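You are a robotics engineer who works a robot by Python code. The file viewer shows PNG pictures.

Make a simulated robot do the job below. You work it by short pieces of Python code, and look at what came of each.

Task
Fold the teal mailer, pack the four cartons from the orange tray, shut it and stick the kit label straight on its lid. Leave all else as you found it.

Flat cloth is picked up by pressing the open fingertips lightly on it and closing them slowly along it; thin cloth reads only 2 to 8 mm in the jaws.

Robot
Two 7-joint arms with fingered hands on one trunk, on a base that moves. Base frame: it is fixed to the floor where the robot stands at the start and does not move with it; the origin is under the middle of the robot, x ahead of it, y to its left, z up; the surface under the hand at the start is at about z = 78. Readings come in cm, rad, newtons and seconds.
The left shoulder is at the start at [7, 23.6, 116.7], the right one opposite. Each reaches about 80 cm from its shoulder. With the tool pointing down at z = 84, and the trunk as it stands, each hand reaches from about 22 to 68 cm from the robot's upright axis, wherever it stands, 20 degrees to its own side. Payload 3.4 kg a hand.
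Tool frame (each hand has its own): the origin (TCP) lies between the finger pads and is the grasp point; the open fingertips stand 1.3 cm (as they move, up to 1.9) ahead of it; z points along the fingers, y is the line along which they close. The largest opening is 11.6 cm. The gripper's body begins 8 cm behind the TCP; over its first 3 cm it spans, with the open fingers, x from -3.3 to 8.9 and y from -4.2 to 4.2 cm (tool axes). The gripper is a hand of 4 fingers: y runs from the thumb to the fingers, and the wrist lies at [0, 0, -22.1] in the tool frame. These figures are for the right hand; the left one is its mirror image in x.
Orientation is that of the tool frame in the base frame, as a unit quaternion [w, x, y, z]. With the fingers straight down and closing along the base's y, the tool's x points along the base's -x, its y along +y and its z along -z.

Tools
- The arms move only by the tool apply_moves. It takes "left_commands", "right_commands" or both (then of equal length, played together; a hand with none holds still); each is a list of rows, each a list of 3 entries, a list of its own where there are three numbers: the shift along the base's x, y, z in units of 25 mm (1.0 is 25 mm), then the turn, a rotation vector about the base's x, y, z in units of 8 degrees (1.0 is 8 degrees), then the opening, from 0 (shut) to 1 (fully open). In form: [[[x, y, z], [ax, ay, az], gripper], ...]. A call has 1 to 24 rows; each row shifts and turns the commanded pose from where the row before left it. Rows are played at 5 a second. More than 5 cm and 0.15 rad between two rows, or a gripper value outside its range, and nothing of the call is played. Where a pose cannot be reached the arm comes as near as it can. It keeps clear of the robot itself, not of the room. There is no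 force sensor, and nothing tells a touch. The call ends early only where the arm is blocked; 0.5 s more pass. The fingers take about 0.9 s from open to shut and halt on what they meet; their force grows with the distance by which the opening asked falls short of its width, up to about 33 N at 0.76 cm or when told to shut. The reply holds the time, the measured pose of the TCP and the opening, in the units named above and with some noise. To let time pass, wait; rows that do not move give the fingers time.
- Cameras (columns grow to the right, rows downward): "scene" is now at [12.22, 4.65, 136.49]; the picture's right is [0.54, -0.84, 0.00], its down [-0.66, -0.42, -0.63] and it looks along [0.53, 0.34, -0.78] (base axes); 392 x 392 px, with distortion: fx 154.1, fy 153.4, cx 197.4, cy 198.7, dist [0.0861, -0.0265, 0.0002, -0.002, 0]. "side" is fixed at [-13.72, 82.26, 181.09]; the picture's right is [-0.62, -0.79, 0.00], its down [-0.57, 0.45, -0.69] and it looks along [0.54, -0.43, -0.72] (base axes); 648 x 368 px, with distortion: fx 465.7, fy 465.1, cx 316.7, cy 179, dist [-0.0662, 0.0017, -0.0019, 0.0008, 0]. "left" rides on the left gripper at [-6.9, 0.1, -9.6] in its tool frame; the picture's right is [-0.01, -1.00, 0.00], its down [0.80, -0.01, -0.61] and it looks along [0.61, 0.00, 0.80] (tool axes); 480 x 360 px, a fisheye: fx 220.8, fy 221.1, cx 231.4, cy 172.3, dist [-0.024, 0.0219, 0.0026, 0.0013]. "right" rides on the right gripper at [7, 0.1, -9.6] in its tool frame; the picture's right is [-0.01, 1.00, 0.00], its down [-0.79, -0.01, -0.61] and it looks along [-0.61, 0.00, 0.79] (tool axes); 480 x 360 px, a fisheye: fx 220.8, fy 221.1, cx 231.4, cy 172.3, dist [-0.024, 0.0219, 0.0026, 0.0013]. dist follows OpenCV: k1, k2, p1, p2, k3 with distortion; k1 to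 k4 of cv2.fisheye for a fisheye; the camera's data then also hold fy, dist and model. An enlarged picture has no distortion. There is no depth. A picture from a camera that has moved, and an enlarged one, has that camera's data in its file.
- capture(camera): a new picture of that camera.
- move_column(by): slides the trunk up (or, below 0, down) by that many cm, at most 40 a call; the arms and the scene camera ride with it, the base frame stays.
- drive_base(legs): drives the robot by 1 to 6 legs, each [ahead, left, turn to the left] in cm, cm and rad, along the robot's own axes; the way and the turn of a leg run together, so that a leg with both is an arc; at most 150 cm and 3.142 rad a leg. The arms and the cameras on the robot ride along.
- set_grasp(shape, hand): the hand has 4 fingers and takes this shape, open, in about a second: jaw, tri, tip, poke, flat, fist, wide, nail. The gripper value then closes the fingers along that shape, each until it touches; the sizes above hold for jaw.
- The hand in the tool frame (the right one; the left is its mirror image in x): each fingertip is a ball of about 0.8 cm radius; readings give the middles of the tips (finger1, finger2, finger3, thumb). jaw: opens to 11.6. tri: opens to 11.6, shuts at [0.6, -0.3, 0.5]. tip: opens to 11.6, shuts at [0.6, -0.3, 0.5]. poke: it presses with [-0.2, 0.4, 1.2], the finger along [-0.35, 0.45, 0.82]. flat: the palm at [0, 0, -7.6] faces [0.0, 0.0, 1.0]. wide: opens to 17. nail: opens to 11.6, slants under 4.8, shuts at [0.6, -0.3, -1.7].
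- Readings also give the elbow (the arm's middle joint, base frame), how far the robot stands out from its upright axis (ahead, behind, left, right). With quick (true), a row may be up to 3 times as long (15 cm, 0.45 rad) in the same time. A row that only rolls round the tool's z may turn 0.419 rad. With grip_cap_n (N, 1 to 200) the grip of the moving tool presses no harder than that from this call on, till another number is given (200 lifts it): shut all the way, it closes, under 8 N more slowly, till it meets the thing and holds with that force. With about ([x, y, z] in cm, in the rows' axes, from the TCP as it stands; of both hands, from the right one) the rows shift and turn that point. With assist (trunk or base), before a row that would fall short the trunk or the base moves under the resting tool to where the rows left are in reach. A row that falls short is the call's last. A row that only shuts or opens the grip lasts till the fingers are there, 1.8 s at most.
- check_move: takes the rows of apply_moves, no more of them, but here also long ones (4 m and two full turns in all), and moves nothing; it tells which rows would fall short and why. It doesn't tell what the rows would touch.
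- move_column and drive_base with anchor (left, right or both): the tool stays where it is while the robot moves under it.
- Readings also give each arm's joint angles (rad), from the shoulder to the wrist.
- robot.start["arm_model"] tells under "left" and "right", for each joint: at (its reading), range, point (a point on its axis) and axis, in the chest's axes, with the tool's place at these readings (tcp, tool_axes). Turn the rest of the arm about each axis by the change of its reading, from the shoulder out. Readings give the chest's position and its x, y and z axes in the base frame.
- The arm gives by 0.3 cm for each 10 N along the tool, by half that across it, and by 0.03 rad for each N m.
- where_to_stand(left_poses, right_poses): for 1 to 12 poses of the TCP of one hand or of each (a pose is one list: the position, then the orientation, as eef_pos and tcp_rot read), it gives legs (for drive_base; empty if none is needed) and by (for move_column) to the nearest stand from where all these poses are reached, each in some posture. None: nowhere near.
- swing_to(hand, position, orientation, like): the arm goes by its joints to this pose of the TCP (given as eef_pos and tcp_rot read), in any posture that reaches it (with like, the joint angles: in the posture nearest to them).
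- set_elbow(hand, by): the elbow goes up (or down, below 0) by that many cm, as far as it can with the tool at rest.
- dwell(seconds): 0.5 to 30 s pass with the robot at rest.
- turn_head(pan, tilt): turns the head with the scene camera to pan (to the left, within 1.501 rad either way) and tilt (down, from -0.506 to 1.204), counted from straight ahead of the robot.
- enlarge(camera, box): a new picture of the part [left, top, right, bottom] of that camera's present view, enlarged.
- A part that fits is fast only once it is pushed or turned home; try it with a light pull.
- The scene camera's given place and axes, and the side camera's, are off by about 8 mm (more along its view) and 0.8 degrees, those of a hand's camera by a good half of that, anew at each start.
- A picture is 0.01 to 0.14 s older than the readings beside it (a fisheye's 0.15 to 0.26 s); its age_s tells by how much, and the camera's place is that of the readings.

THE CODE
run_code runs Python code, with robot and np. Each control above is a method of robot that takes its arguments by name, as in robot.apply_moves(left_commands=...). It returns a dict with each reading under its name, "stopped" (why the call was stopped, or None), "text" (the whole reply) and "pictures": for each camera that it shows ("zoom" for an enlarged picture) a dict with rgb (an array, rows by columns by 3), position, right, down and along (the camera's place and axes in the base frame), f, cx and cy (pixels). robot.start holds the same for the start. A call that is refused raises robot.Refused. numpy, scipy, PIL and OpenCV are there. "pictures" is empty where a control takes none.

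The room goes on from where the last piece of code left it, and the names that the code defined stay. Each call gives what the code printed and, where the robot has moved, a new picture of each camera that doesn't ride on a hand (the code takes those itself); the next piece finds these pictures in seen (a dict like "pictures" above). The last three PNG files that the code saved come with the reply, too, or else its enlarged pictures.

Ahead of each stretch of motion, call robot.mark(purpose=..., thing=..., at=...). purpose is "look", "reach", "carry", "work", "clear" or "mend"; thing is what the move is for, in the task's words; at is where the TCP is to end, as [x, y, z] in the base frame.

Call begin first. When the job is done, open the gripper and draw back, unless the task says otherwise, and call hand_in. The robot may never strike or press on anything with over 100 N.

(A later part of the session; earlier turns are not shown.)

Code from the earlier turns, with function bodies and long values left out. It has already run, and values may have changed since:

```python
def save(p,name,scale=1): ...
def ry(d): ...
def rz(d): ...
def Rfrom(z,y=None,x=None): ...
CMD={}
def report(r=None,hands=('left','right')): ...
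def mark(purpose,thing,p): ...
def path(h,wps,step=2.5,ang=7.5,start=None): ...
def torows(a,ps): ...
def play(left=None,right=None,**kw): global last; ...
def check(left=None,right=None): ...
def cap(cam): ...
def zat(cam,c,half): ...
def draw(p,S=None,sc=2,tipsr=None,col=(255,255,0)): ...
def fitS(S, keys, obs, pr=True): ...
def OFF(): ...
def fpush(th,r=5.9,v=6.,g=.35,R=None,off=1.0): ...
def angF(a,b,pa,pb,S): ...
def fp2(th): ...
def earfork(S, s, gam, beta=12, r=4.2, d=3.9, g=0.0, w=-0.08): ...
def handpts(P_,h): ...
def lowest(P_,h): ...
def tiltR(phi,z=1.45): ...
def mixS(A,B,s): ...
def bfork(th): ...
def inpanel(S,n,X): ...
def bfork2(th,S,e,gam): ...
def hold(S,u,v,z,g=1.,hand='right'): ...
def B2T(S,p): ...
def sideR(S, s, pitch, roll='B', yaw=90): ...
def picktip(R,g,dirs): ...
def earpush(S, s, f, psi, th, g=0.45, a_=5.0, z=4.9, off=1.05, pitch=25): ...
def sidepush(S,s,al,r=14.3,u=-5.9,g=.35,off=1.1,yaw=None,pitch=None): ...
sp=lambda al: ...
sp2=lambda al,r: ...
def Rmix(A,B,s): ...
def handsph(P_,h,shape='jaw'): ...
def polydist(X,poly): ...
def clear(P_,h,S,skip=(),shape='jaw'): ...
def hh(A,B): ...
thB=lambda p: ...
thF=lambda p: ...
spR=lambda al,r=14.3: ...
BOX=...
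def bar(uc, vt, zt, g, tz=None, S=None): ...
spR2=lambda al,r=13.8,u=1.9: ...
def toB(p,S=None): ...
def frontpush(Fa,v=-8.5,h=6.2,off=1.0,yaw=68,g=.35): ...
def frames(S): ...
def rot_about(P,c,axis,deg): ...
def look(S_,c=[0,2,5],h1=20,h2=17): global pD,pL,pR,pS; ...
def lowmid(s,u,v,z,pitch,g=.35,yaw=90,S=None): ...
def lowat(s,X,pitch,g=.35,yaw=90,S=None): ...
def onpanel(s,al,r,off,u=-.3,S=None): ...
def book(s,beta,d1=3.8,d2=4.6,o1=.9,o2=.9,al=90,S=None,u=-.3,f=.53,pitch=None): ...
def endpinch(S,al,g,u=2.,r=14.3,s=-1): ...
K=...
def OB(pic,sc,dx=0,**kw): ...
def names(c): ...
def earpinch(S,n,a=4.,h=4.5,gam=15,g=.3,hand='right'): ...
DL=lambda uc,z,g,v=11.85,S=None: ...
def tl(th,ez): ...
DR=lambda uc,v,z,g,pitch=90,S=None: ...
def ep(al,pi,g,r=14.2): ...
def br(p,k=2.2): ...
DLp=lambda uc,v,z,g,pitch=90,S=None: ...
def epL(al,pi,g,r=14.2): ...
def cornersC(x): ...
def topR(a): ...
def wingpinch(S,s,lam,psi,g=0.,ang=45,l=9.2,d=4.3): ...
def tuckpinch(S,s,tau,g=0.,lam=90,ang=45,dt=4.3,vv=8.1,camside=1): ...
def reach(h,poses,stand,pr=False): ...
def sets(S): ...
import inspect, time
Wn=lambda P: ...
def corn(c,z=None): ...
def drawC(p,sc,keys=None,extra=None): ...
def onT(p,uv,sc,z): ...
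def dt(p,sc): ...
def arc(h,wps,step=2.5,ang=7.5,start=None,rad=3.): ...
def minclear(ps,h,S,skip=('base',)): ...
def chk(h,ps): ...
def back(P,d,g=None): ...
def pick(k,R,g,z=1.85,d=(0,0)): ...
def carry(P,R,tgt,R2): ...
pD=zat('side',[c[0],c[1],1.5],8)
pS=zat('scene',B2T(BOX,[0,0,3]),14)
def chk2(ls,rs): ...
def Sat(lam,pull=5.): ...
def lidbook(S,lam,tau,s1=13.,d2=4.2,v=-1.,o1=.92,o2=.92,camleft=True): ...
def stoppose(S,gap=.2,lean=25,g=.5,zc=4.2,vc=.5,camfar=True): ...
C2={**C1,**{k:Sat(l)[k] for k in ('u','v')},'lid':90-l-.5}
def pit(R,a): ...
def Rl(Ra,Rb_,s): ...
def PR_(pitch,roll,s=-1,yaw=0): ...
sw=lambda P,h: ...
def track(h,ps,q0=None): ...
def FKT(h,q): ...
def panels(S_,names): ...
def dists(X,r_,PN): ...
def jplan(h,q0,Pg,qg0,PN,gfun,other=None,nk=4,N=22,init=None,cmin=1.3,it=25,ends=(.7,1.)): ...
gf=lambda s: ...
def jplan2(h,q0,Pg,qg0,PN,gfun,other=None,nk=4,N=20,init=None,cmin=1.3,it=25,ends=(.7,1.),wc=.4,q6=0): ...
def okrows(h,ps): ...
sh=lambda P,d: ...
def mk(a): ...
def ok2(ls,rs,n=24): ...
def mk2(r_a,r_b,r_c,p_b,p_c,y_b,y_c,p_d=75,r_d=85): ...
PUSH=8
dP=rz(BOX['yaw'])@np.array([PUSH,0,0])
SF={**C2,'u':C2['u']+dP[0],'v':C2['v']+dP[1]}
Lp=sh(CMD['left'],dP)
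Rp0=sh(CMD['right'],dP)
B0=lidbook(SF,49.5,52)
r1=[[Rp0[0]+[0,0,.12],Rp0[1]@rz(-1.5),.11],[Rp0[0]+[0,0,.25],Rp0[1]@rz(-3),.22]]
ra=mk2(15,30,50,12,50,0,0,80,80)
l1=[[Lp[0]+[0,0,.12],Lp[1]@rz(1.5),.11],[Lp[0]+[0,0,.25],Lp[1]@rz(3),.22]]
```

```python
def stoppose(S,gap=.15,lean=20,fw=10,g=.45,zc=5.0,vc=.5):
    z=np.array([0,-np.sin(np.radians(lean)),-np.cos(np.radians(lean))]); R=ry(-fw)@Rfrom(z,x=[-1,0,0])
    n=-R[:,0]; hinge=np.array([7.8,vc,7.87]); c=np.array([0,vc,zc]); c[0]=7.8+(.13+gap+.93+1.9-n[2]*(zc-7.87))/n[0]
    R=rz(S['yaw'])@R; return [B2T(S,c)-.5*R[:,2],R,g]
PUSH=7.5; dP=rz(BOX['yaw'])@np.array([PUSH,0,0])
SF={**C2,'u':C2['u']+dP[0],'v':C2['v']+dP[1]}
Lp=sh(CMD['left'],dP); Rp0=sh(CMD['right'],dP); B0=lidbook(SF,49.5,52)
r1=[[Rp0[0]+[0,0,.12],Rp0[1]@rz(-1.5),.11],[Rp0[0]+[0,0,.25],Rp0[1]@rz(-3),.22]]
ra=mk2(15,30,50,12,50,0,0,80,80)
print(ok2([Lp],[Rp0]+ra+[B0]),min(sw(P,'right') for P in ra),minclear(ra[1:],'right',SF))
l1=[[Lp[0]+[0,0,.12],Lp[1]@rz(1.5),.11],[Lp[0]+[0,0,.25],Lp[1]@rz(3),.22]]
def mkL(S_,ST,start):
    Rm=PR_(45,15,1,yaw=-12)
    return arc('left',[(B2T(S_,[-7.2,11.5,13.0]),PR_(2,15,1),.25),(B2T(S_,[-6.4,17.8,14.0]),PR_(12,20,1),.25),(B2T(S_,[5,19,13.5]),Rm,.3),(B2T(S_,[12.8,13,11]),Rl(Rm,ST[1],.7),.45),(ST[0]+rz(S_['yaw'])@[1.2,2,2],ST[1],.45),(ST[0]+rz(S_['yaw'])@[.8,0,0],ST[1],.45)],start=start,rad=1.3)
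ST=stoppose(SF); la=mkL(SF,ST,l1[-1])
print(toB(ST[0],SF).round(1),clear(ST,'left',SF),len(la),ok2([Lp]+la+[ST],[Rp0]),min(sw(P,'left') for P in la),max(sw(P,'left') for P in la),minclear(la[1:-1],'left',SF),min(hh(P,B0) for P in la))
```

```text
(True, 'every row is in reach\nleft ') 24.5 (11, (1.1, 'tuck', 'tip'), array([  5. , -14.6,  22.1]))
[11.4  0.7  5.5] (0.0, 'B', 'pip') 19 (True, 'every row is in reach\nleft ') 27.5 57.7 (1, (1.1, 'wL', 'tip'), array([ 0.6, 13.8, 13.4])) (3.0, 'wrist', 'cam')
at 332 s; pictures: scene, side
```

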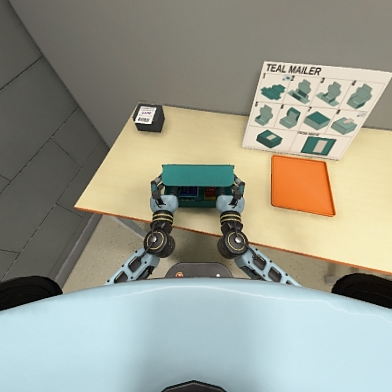

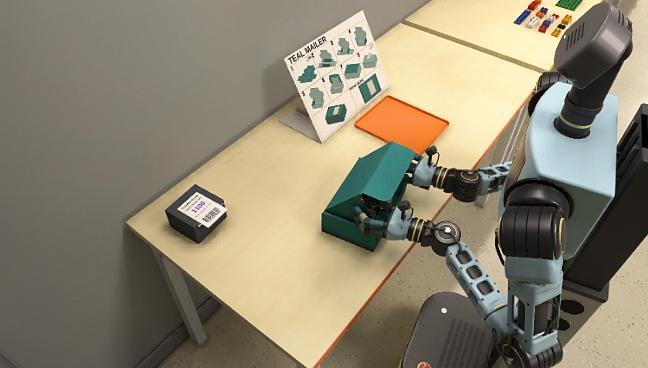

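```python
B0=lidbook(SF,49.5,52,v=-2)
ra=mk2(15,30,50,12,50,0,0,80,80)
mark('carry','teal mailer',Rp0[0])
play(left=path('left',[(Lp[0],Lp[1],0,5)]),right=path('right',[(Rp0[0],Rp0[1],0,5)])); report()
BOX.update(u=SF['u'],v=SF['v'])
check(right=r1+ra)
look(SF,[0,0,10],15,15)
```

```text
left p [19.95  3.97 12.06] err [ 0.   -0.21  0.12] rot err [ 0.5  0.2 -0.2] w 0.11 q [-0.216, 0.202, -0.588, 2.002, -1.257, -0.668, 2.882]
   tips [[20.31, 4.63, 13.88], [20.14, 4.47, 10.2], [20.31, 3.37, 10.19], [20.46, 3.46, 14.04]]
right p [ 24.02 -16.97  11.98] err [0.07 0.03 0.04] rot err [-0.1  1.2  0. ] w 0.0 q [-0.15, 0.284, -0.682, 2.014, -1.216, -0.841, 2.925]
   tips [[24.65, -17.68, 13.74], [24.33, -17.45, 9.99], [24.05, -16.32, 10.02], [24.49, -16.48, 13.97]]
t 334.4 chest [-27.1 -16.9  39. ]
every row is in reach
right fingertips at the last pose, as now bent (base frame): [[51.5, 21.1, 99.0], [53.1, 17.7, 99.1], [52.0, 17.2, 99.5], [50.4, 20.7, 99.3]]
at 334 s; pictures: scene, side, a.png, b.png, c.png
```

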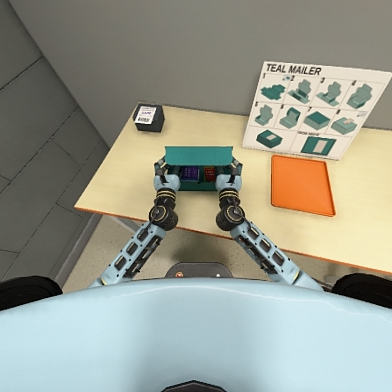

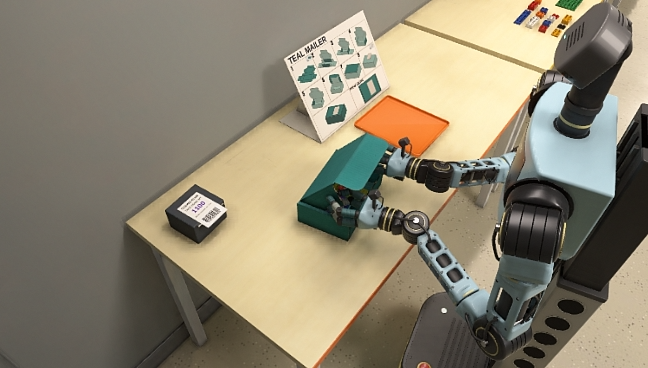

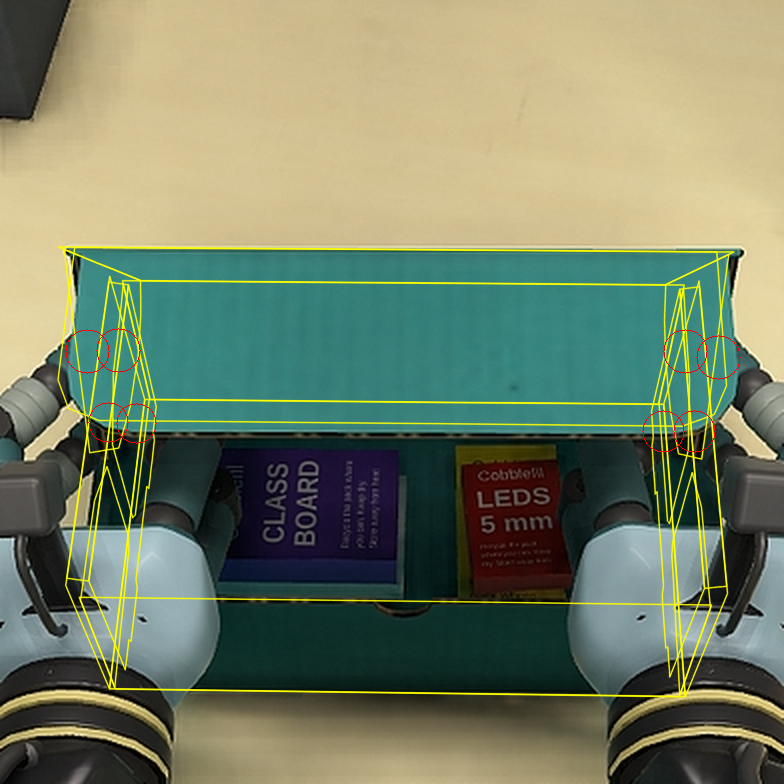

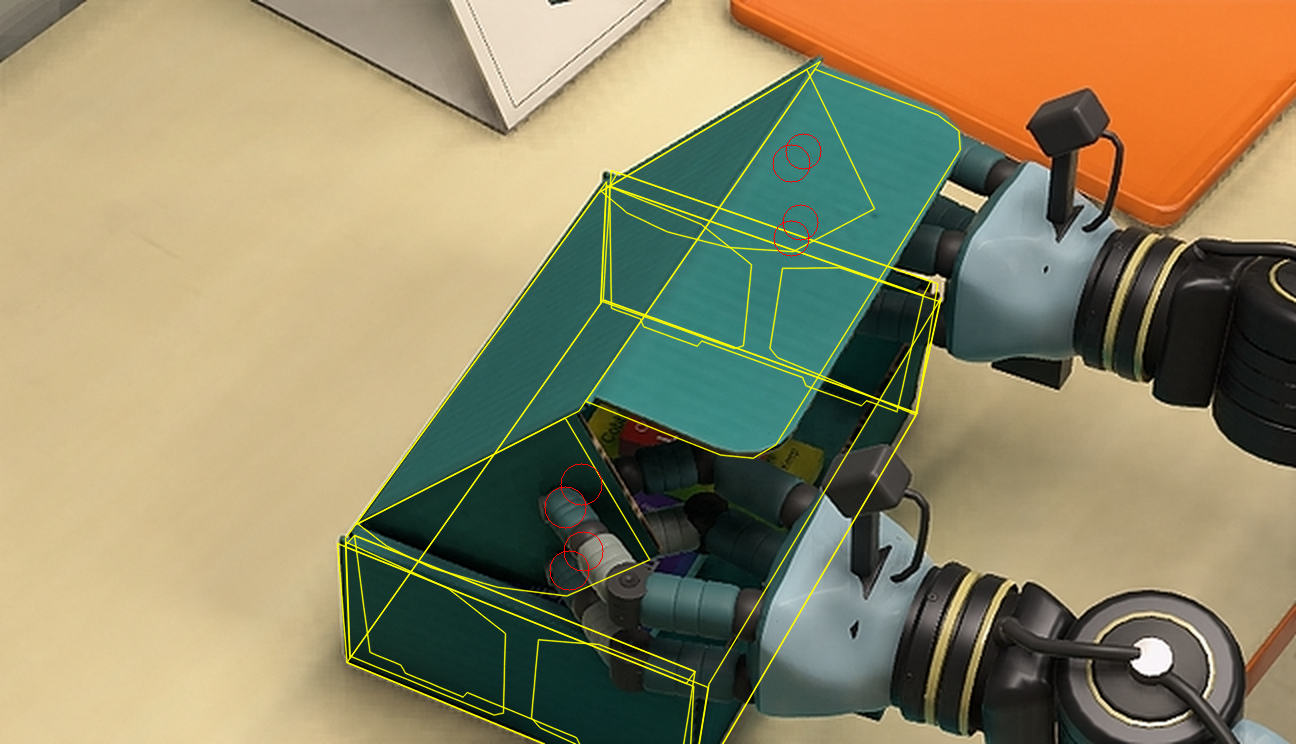

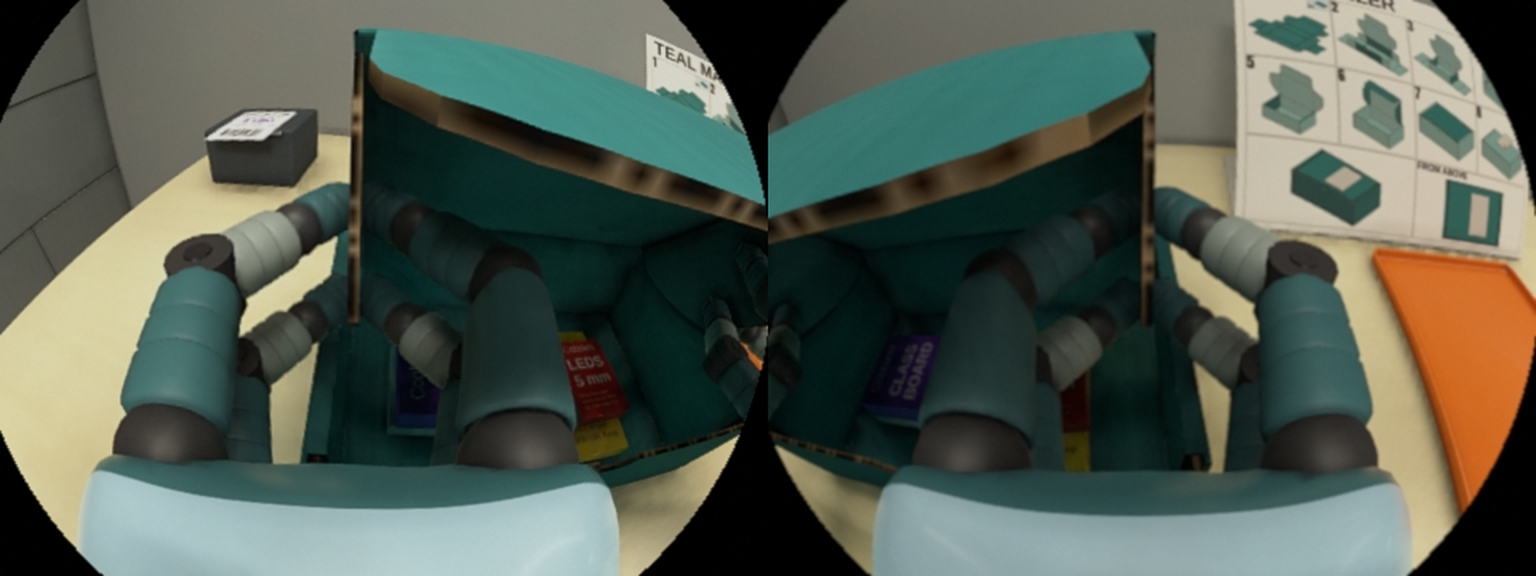

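```python
mark('clear','teal mailer right wing',ra[4][0])
play(right=r1+ra[:5]); report()
look(SF,[0,0,10],15,15)
z1=zat('left',B2T(BOX,[1,-11,9]),6); z2=zat('right',B2T(BOX,[1,-11,9]),7)
save(np.concatenate([br(z1),br(z2)],1),'c.png',1.6)
```

```text
left p [20.09  4.04 12.12] err [ 0.14 -0.14  0.18] rot err [ 0.1  0.2 -0.3] w 0.15 q [-0.216, 0.204, -0.586, 2.0, -1.257, -0.667, 2.892]
   tips [[20.45, 4.71, 13.93], [20.28, 4.52, 10.26], [20.45, 3.43, 10.25], [20.68, 3.44, 13.88]]
right p [ 21.01 -24.02  14.58] err [0.11 0.17 0.04] rot err [-0.4  0.8 -0.6] w 2.93 q [-0.246, 0.656, -0.586, 2.407, -0.733, -1.011, 2.154]
   tips [[22.29, -24.81, 17.15], [21.89, -26.86, 14.07], [20.63, -23.2, 11.78], [21.06, -21.07, 14.95]]
t 336.3 chest [-27.1 -16.9  38.8]
at 336 s; pictures: scene, side, a.png, b.png, c.png
```

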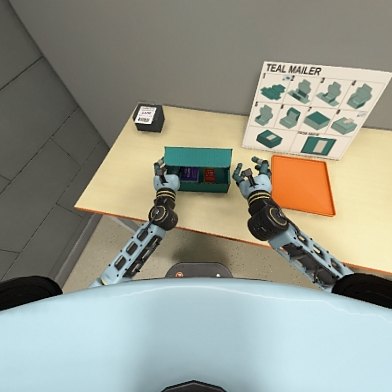

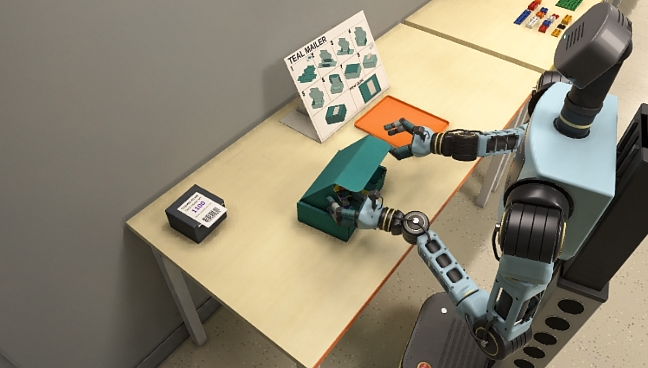

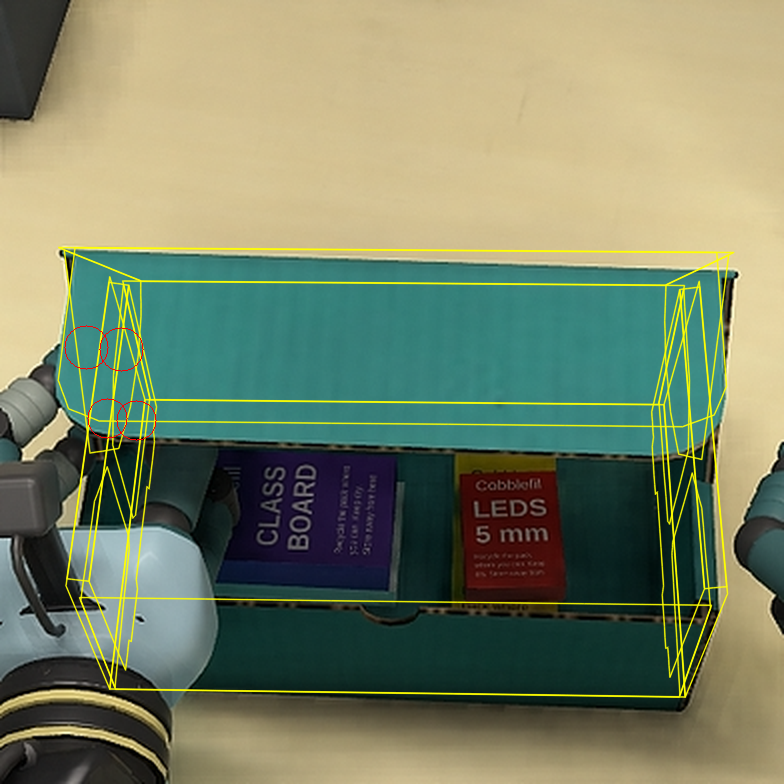

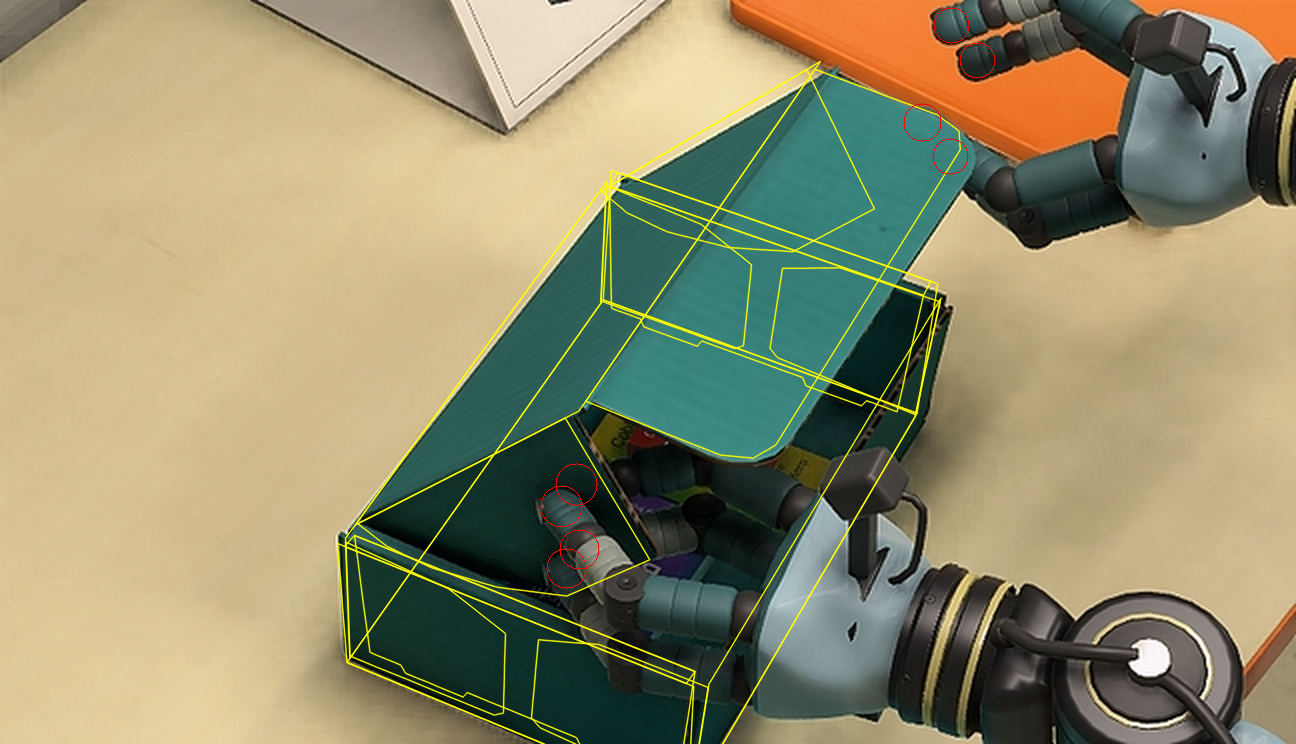

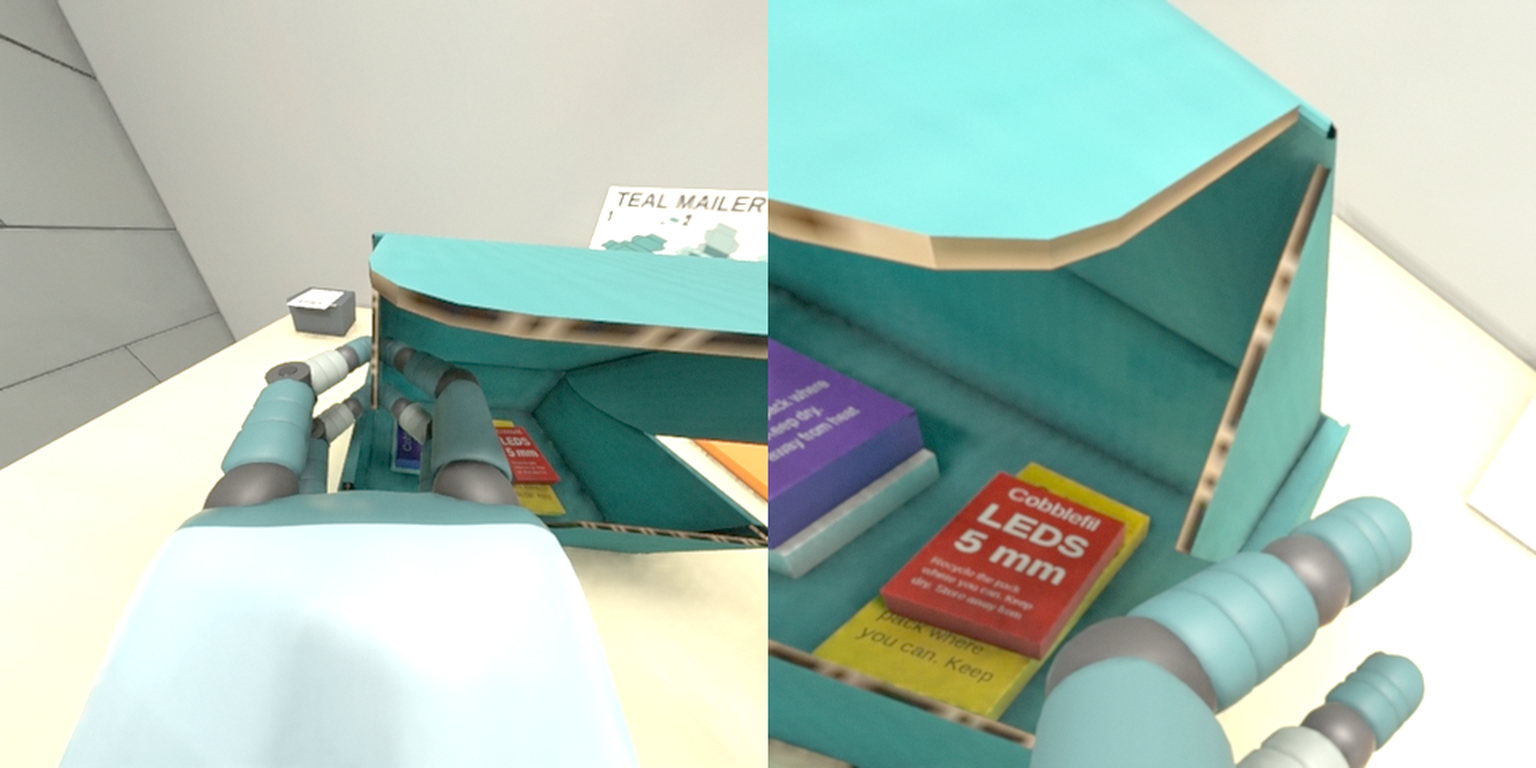

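```python
K.update(tR=('tuck',(37.35,-9.0)),tL=('tuck',(37.35,9.0)))
obs=OB(pS,2,lidL=(62,252),lidR=(737,275),FRt=(716,618),FRb=(686,709))+OB(pD,2,lidR=(837,71),lidL=(583,406),FRt=(951,308),BLb=(349,661))
SG=fitS(SF,['u','v','yaw','lid','F'],obs); SG['tuck']=52
BOX.update(u=SG['u'],v=SG['v'],yaw=SG['yaw'])
look(SG,[0,0,10],15,15)
z2=zat('right',B2T(BOX,[-2,-5,12]),12); z1=cap('left')
save(np.concatenate([draw({**z2,'rgb':br(z2)},SG,1.5),draw({**z1,'rgb':br(z1)},SG,2)],1),'c.png')
```

```text
{'u': 23.76, 'v': -6.26, 'yaw': 9.01, 'lid': 40.98, 'F': 87.09} res 4.3
at 336 s; pictures: a.png, b.png, c.png
```

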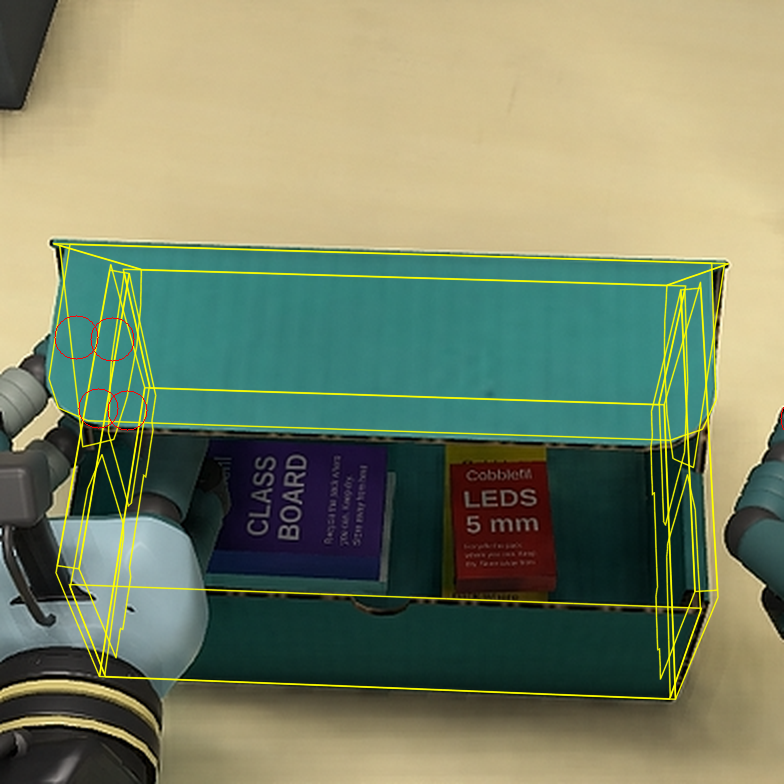

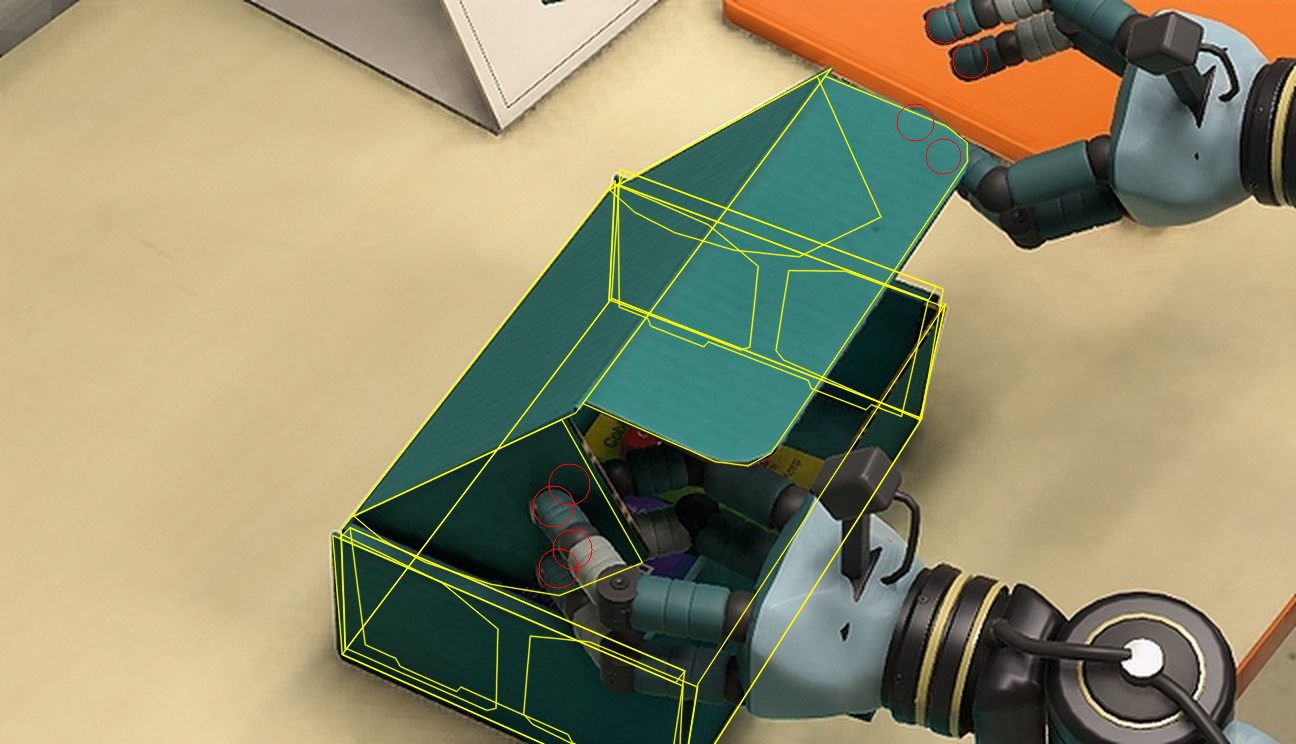

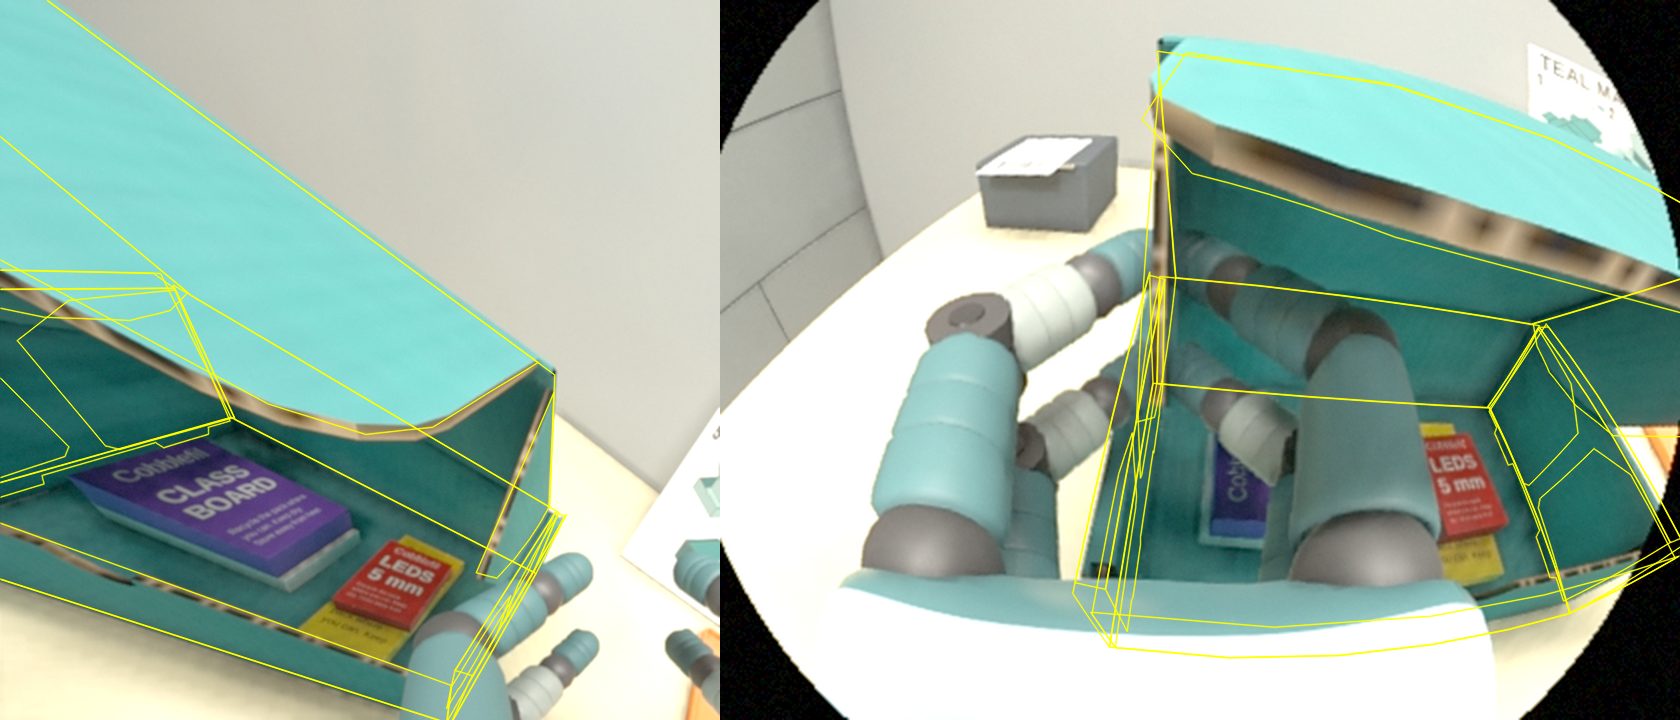

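```python
B0=lidbook(SG,48.8,52,v=-2,o1=1.1,o2=1.15)
rb=arc('right',[(B2T(SG,[-2.5,-17.3,20.8]),PR_(50,50),.3),(B2T(SG,[-2.5,-11,24.5]),PR_(80,80),B0[2]),(B2T(SG,[-2.9,-3.5,23.0]),B0[1],B0[2]),back(B0,1.5)],rad=1.2)+[B0]
print(len(rb),okrows('right',rb),minclear(rb[:-1],'right',SG))
if okrows('right',rb)[0]:
    mark('reach','teal mailer lid',B0[0])
    play(right=rb); report()
look(SG,[0,0,12],15,15)
```

```text
17 (True, 'every row is in reach') (2, (1.4, 'tuck', 'pip'), array([ -3.9, -17.3,  18. ]))
left p [20.07  4.06 12.09] err [ 0.13 -0.11  0.15] rot err [ 0.2  0.2 -0. ] w 0.14 q [-0.22, 0.202, -0.586, 2.005, -1.26, -0.668, 2.889]
   tips [[20.44, 4.73, 13.9], [20.26, 4.55, 10.23], [20.44, 3.46, 10.22], [20.67, 3.47, 13.85]]
right p [21.04 -8.61 19.72] err [-0.07  0.1   0.02] rot err [-1.1 -0.5  0.2] w 4.95 q [1.487, 0.147, -1.351, 1.114, 1.611, -1.866, 1.047]
   tips [[23.84, -6.3, 18.52], [24.19, -10.03, 18.43], [18.09, -10.99, 20.16], [17.44, -7.28, 19.96]]
t 340.4 chest [-26.9 -16.7  38.9]
at 340 s; pictures: scene, side, a.png, b.png, c.png
```

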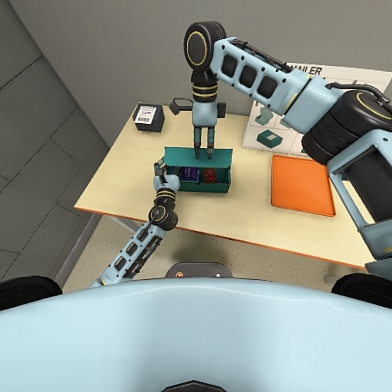

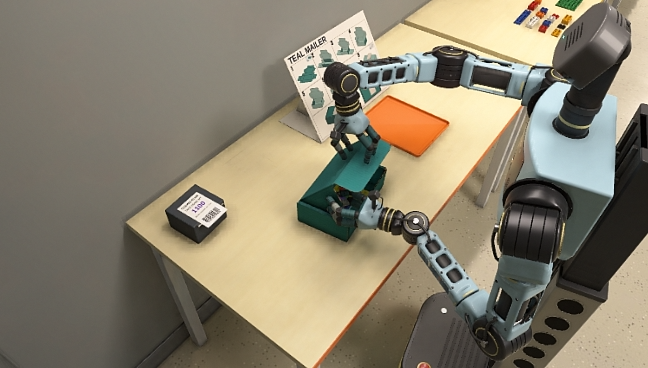

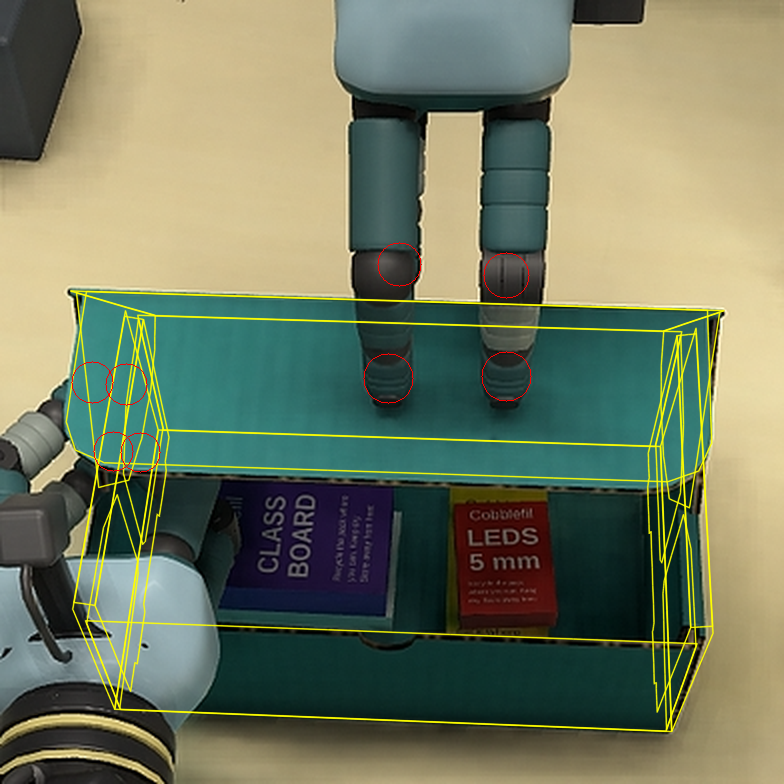

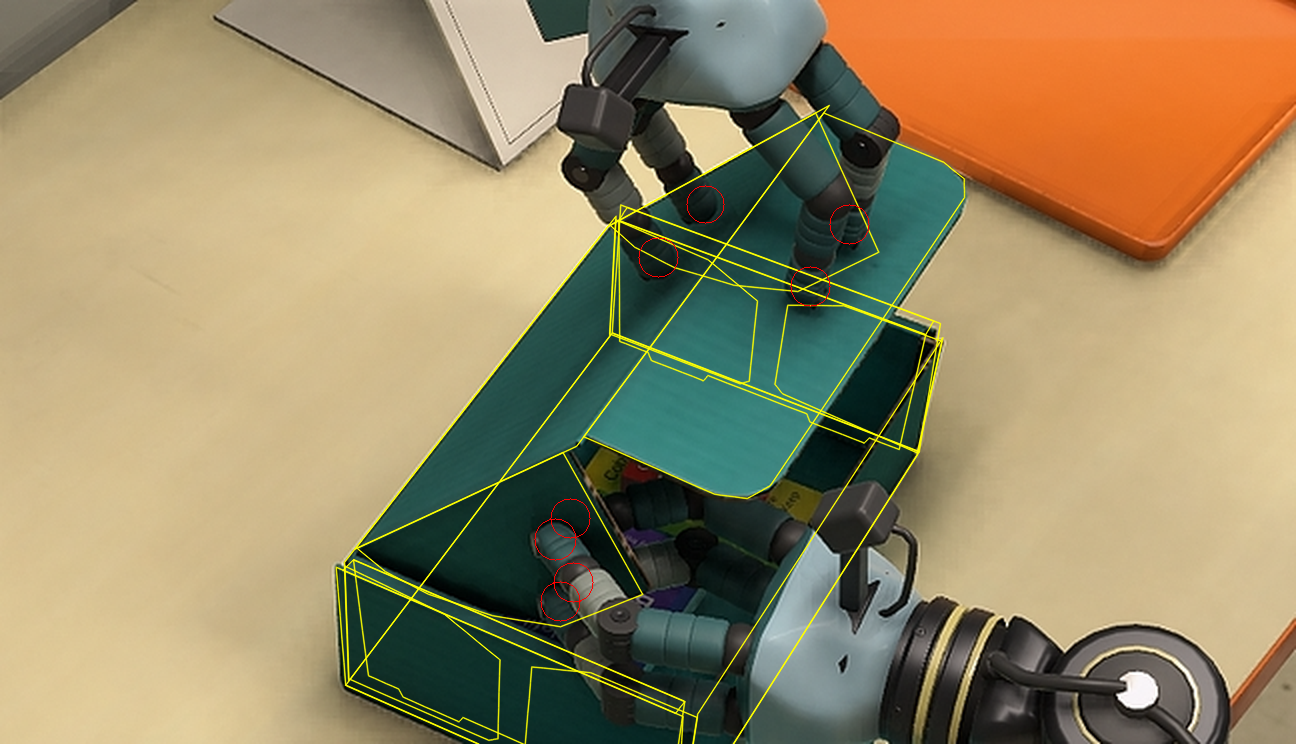

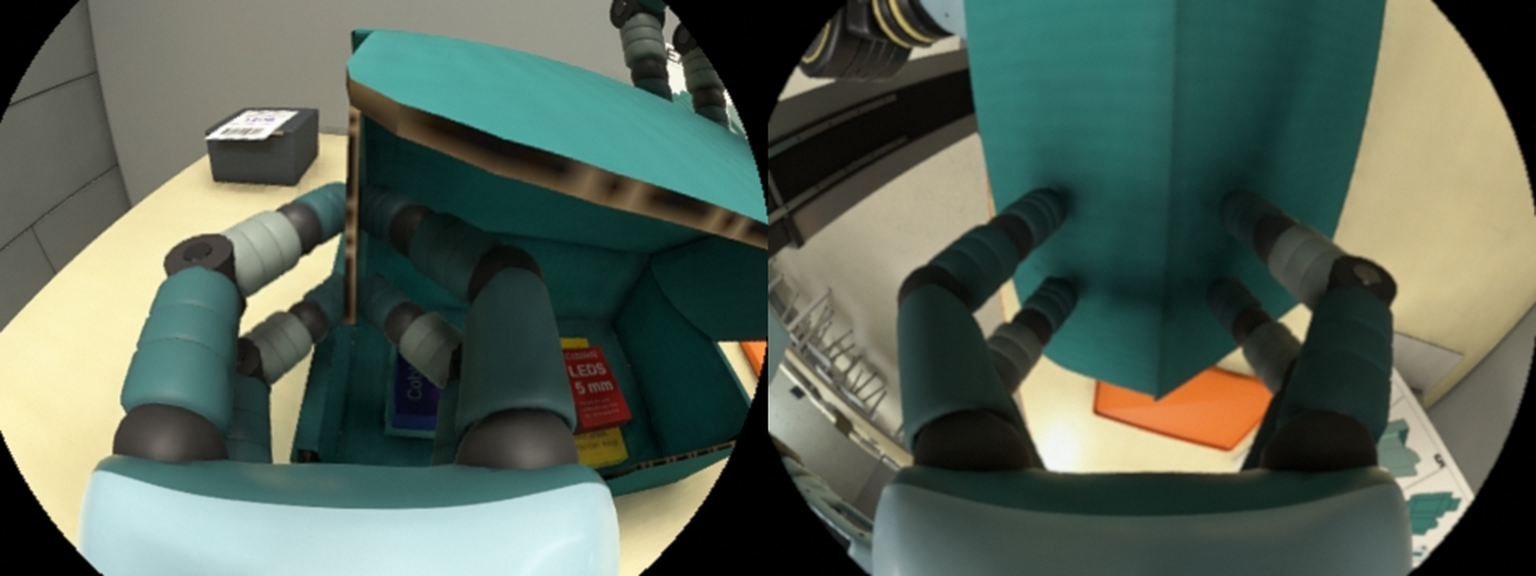

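```python
L0=CMD['left']
l1=[[L0[0]+[0,0,.12],L0[1]@rz(1.5),.11],[L0[0]+[0,0,.25],L0[1]@rz(3),.22]]
ST=stoppose(SG,vc=0); la=mkL(SG,ST,l1[-1])
print(len(la),okrows('left',l1+la+[ST]),[clear(P,'left',SG)[0] for P in la],min(hh(P,B0) for P in la))
mark('clear','teal mailer left wing',la[4][0])
play(left=l1+la[:5]); report()
look(SG,[0,0,12],15,15)
```

```text
20 (True, 'every row is in reach') [0.8, 1.3, 1.1, 2.0, 3.1, 2.7, 2.1, 2.0, 2.4, 2.6, 1.9, 1.3, 1.5, 2.5, 2.5, 2.2, 1.9, 1.8, 1.5, 0.8] (3.2, 'wrist', 'cam')
left p [15.51 10.32 13.91] err [ 0.07 -0.14 -0.04] rot err [-0.2  0.1 -0.1] w 2.94 q [-0.278, 0.656, -0.471, 2.36, -0.616, -0.82, 2.283]
   tips [[16.42, 11.99, 16.25], [15.32, 13.17, 12.83], [15.5, 8.82, 11.36], [16.62, 7.77, 14.72]]
right p [21.15 -8.56 19.61] err [ 0.04  0.14 -0.09] rot err [-1.1 -0.3  0.2] w 4.97 q [1.487, 0.145, -1.349, 1.112, 1.613, -1.869, 1.045]
   tips [[23.94, -6.26, 18.4], [24.29, -9.98, 18.31], [18.2, -10.94, 20.06], [17.54, -7.23, 19.86]]
t 342.5 chest [-26.9 -16.7  38.9]
at 342 s; pictures: scene, side, a.png, b.png, c.png
```

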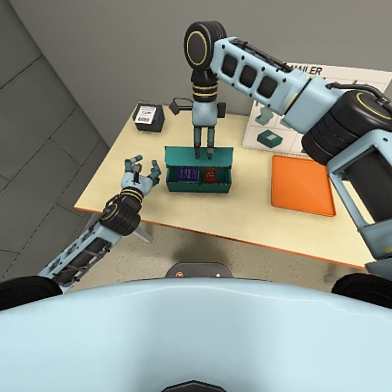

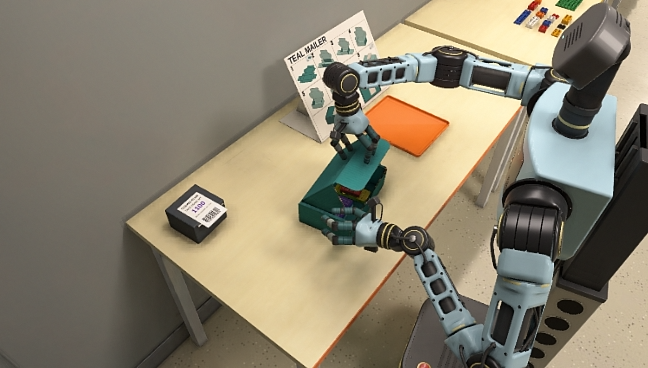

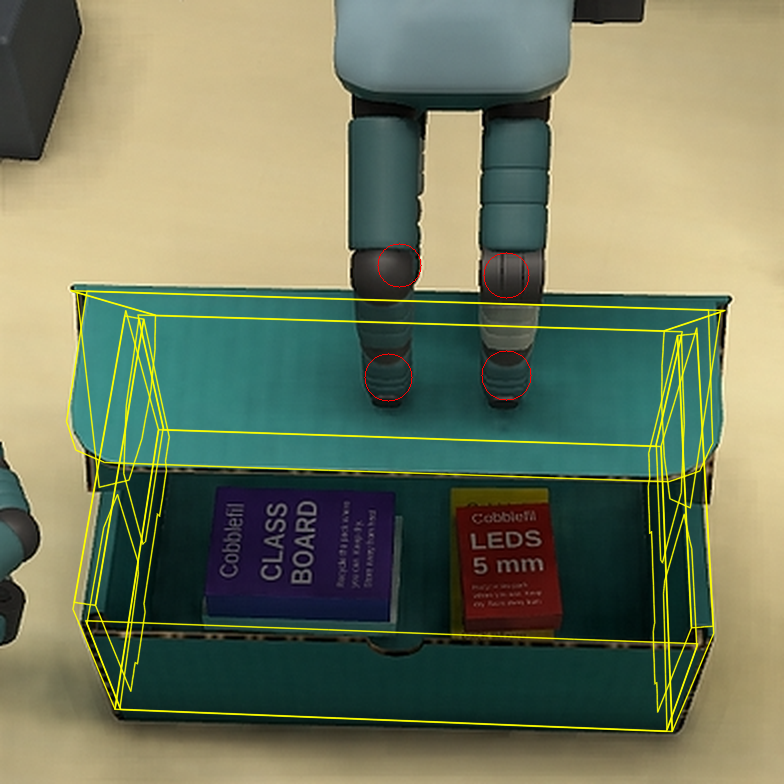

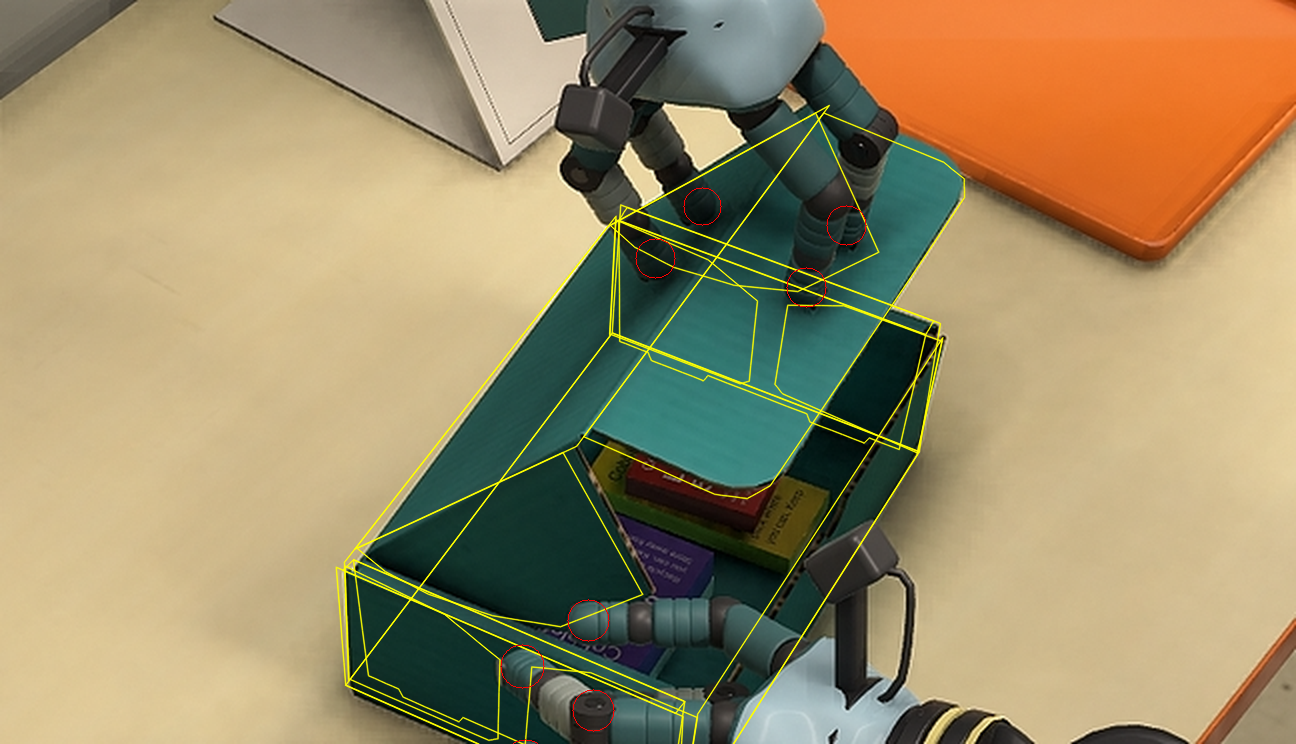

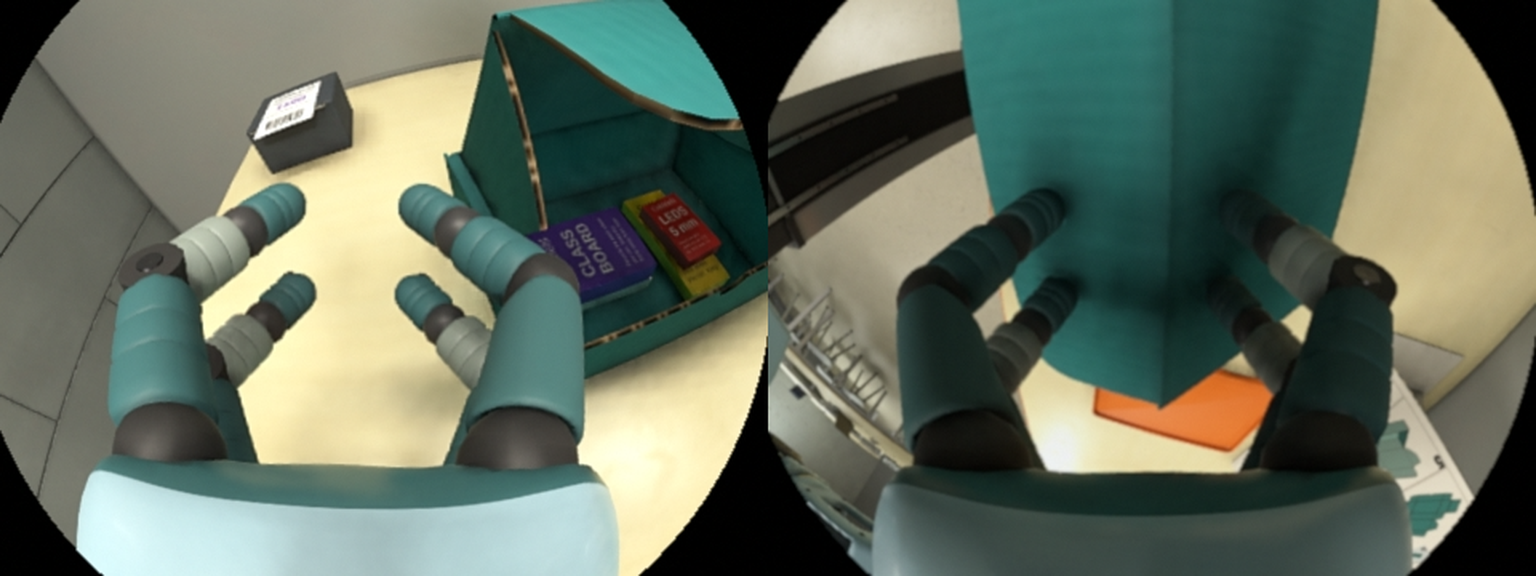

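```python
obs=OB(pS,2,lidL=(74,289),lidR=(729,299),FLt=(88,632),FRt=(701,643),FLb=(117,717),FRb=(673,731))+OB(pD,2,lidL=(583,438),FRt=(945,338),FRb=(918,454),BLb=(353,691))
SG=fitS(SG,['u','v','yaw','lid','F'],obs); BOX.update(u=SG['u'],v=SG['v'],yaw=SG['yaw'])
ST=stoppose(SG,vc=0); Rm=PR_(45,15,1,yaw=-12)
lb=arc('left',[(B2T(SG,[5,19,13.5]),Rm,.3),(B2T(SG,[12.8,13,11]),Rl(Rm,ST[1],.7),.45),(ST[0]+rz(SG['yaw'])@[1.2,2,2],ST[1],.45),(ST[0]+rz(SG['yaw'])@[.6,0,0],ST[1],.45)],rad=1.3)
o=okrows('left',lb+[ST]); print(len(lb),o,[clear(P,'left',SG)[0] for P in lb],min(hh(P,B0) for P in lb))
if o[0]:
    mark('reach','teal mailer back wall',ST[0])
    play(left=lb); report()
look(SG,[2,0,12],17,17)
```

```text
{'u': 23.55, 'v': -6.31, 'yaw': 10.1, 'lid': 39.61, 'F': 86.63} res 2.1
15 (True, 'every row is in reach') [2.6, 2.0, 2.1, 2.4, 2.5, 1.7, 1.2, 1.5, 2.5, 2.5, 2.2, 1.9, 1.8, 1.4, 0.6] (2.7, 'wrist', 'cam')
left p [35.25 -4.15  5.32] err [-0.07 -0.11 -0.14] rot err [-0.1  0.1  0. ] w 5.09 q [1.098, -0.162, -0.55, 0.508, 0.689, -1.288, 1.868]
   tips [[36.89, -0.79, 4.06], [33.13, -1.43, 3.39], [33.79, -7.78, 5.89], [37.52, -7.07, 6.26]]
right p [21.08 -8.62 19.76] err [-0.03  0.09  0.06] rot err [-1.2 -0.2  0.1] w 4.93 q [1.487, 0.148, -1.347, 1.121, 1.613, -1.869, 1.051]
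   tips [[23.88, -6.32, 18.54], [24.22, -10.05, 18.46], [18.13, -10.99, 20.22], [17.48, -7.28, 20.02]]
t 346.3 chest [-26.7 -16.8  39. ]
at 346 s; pictures: scene, side, a.png, b.png, c.png
```

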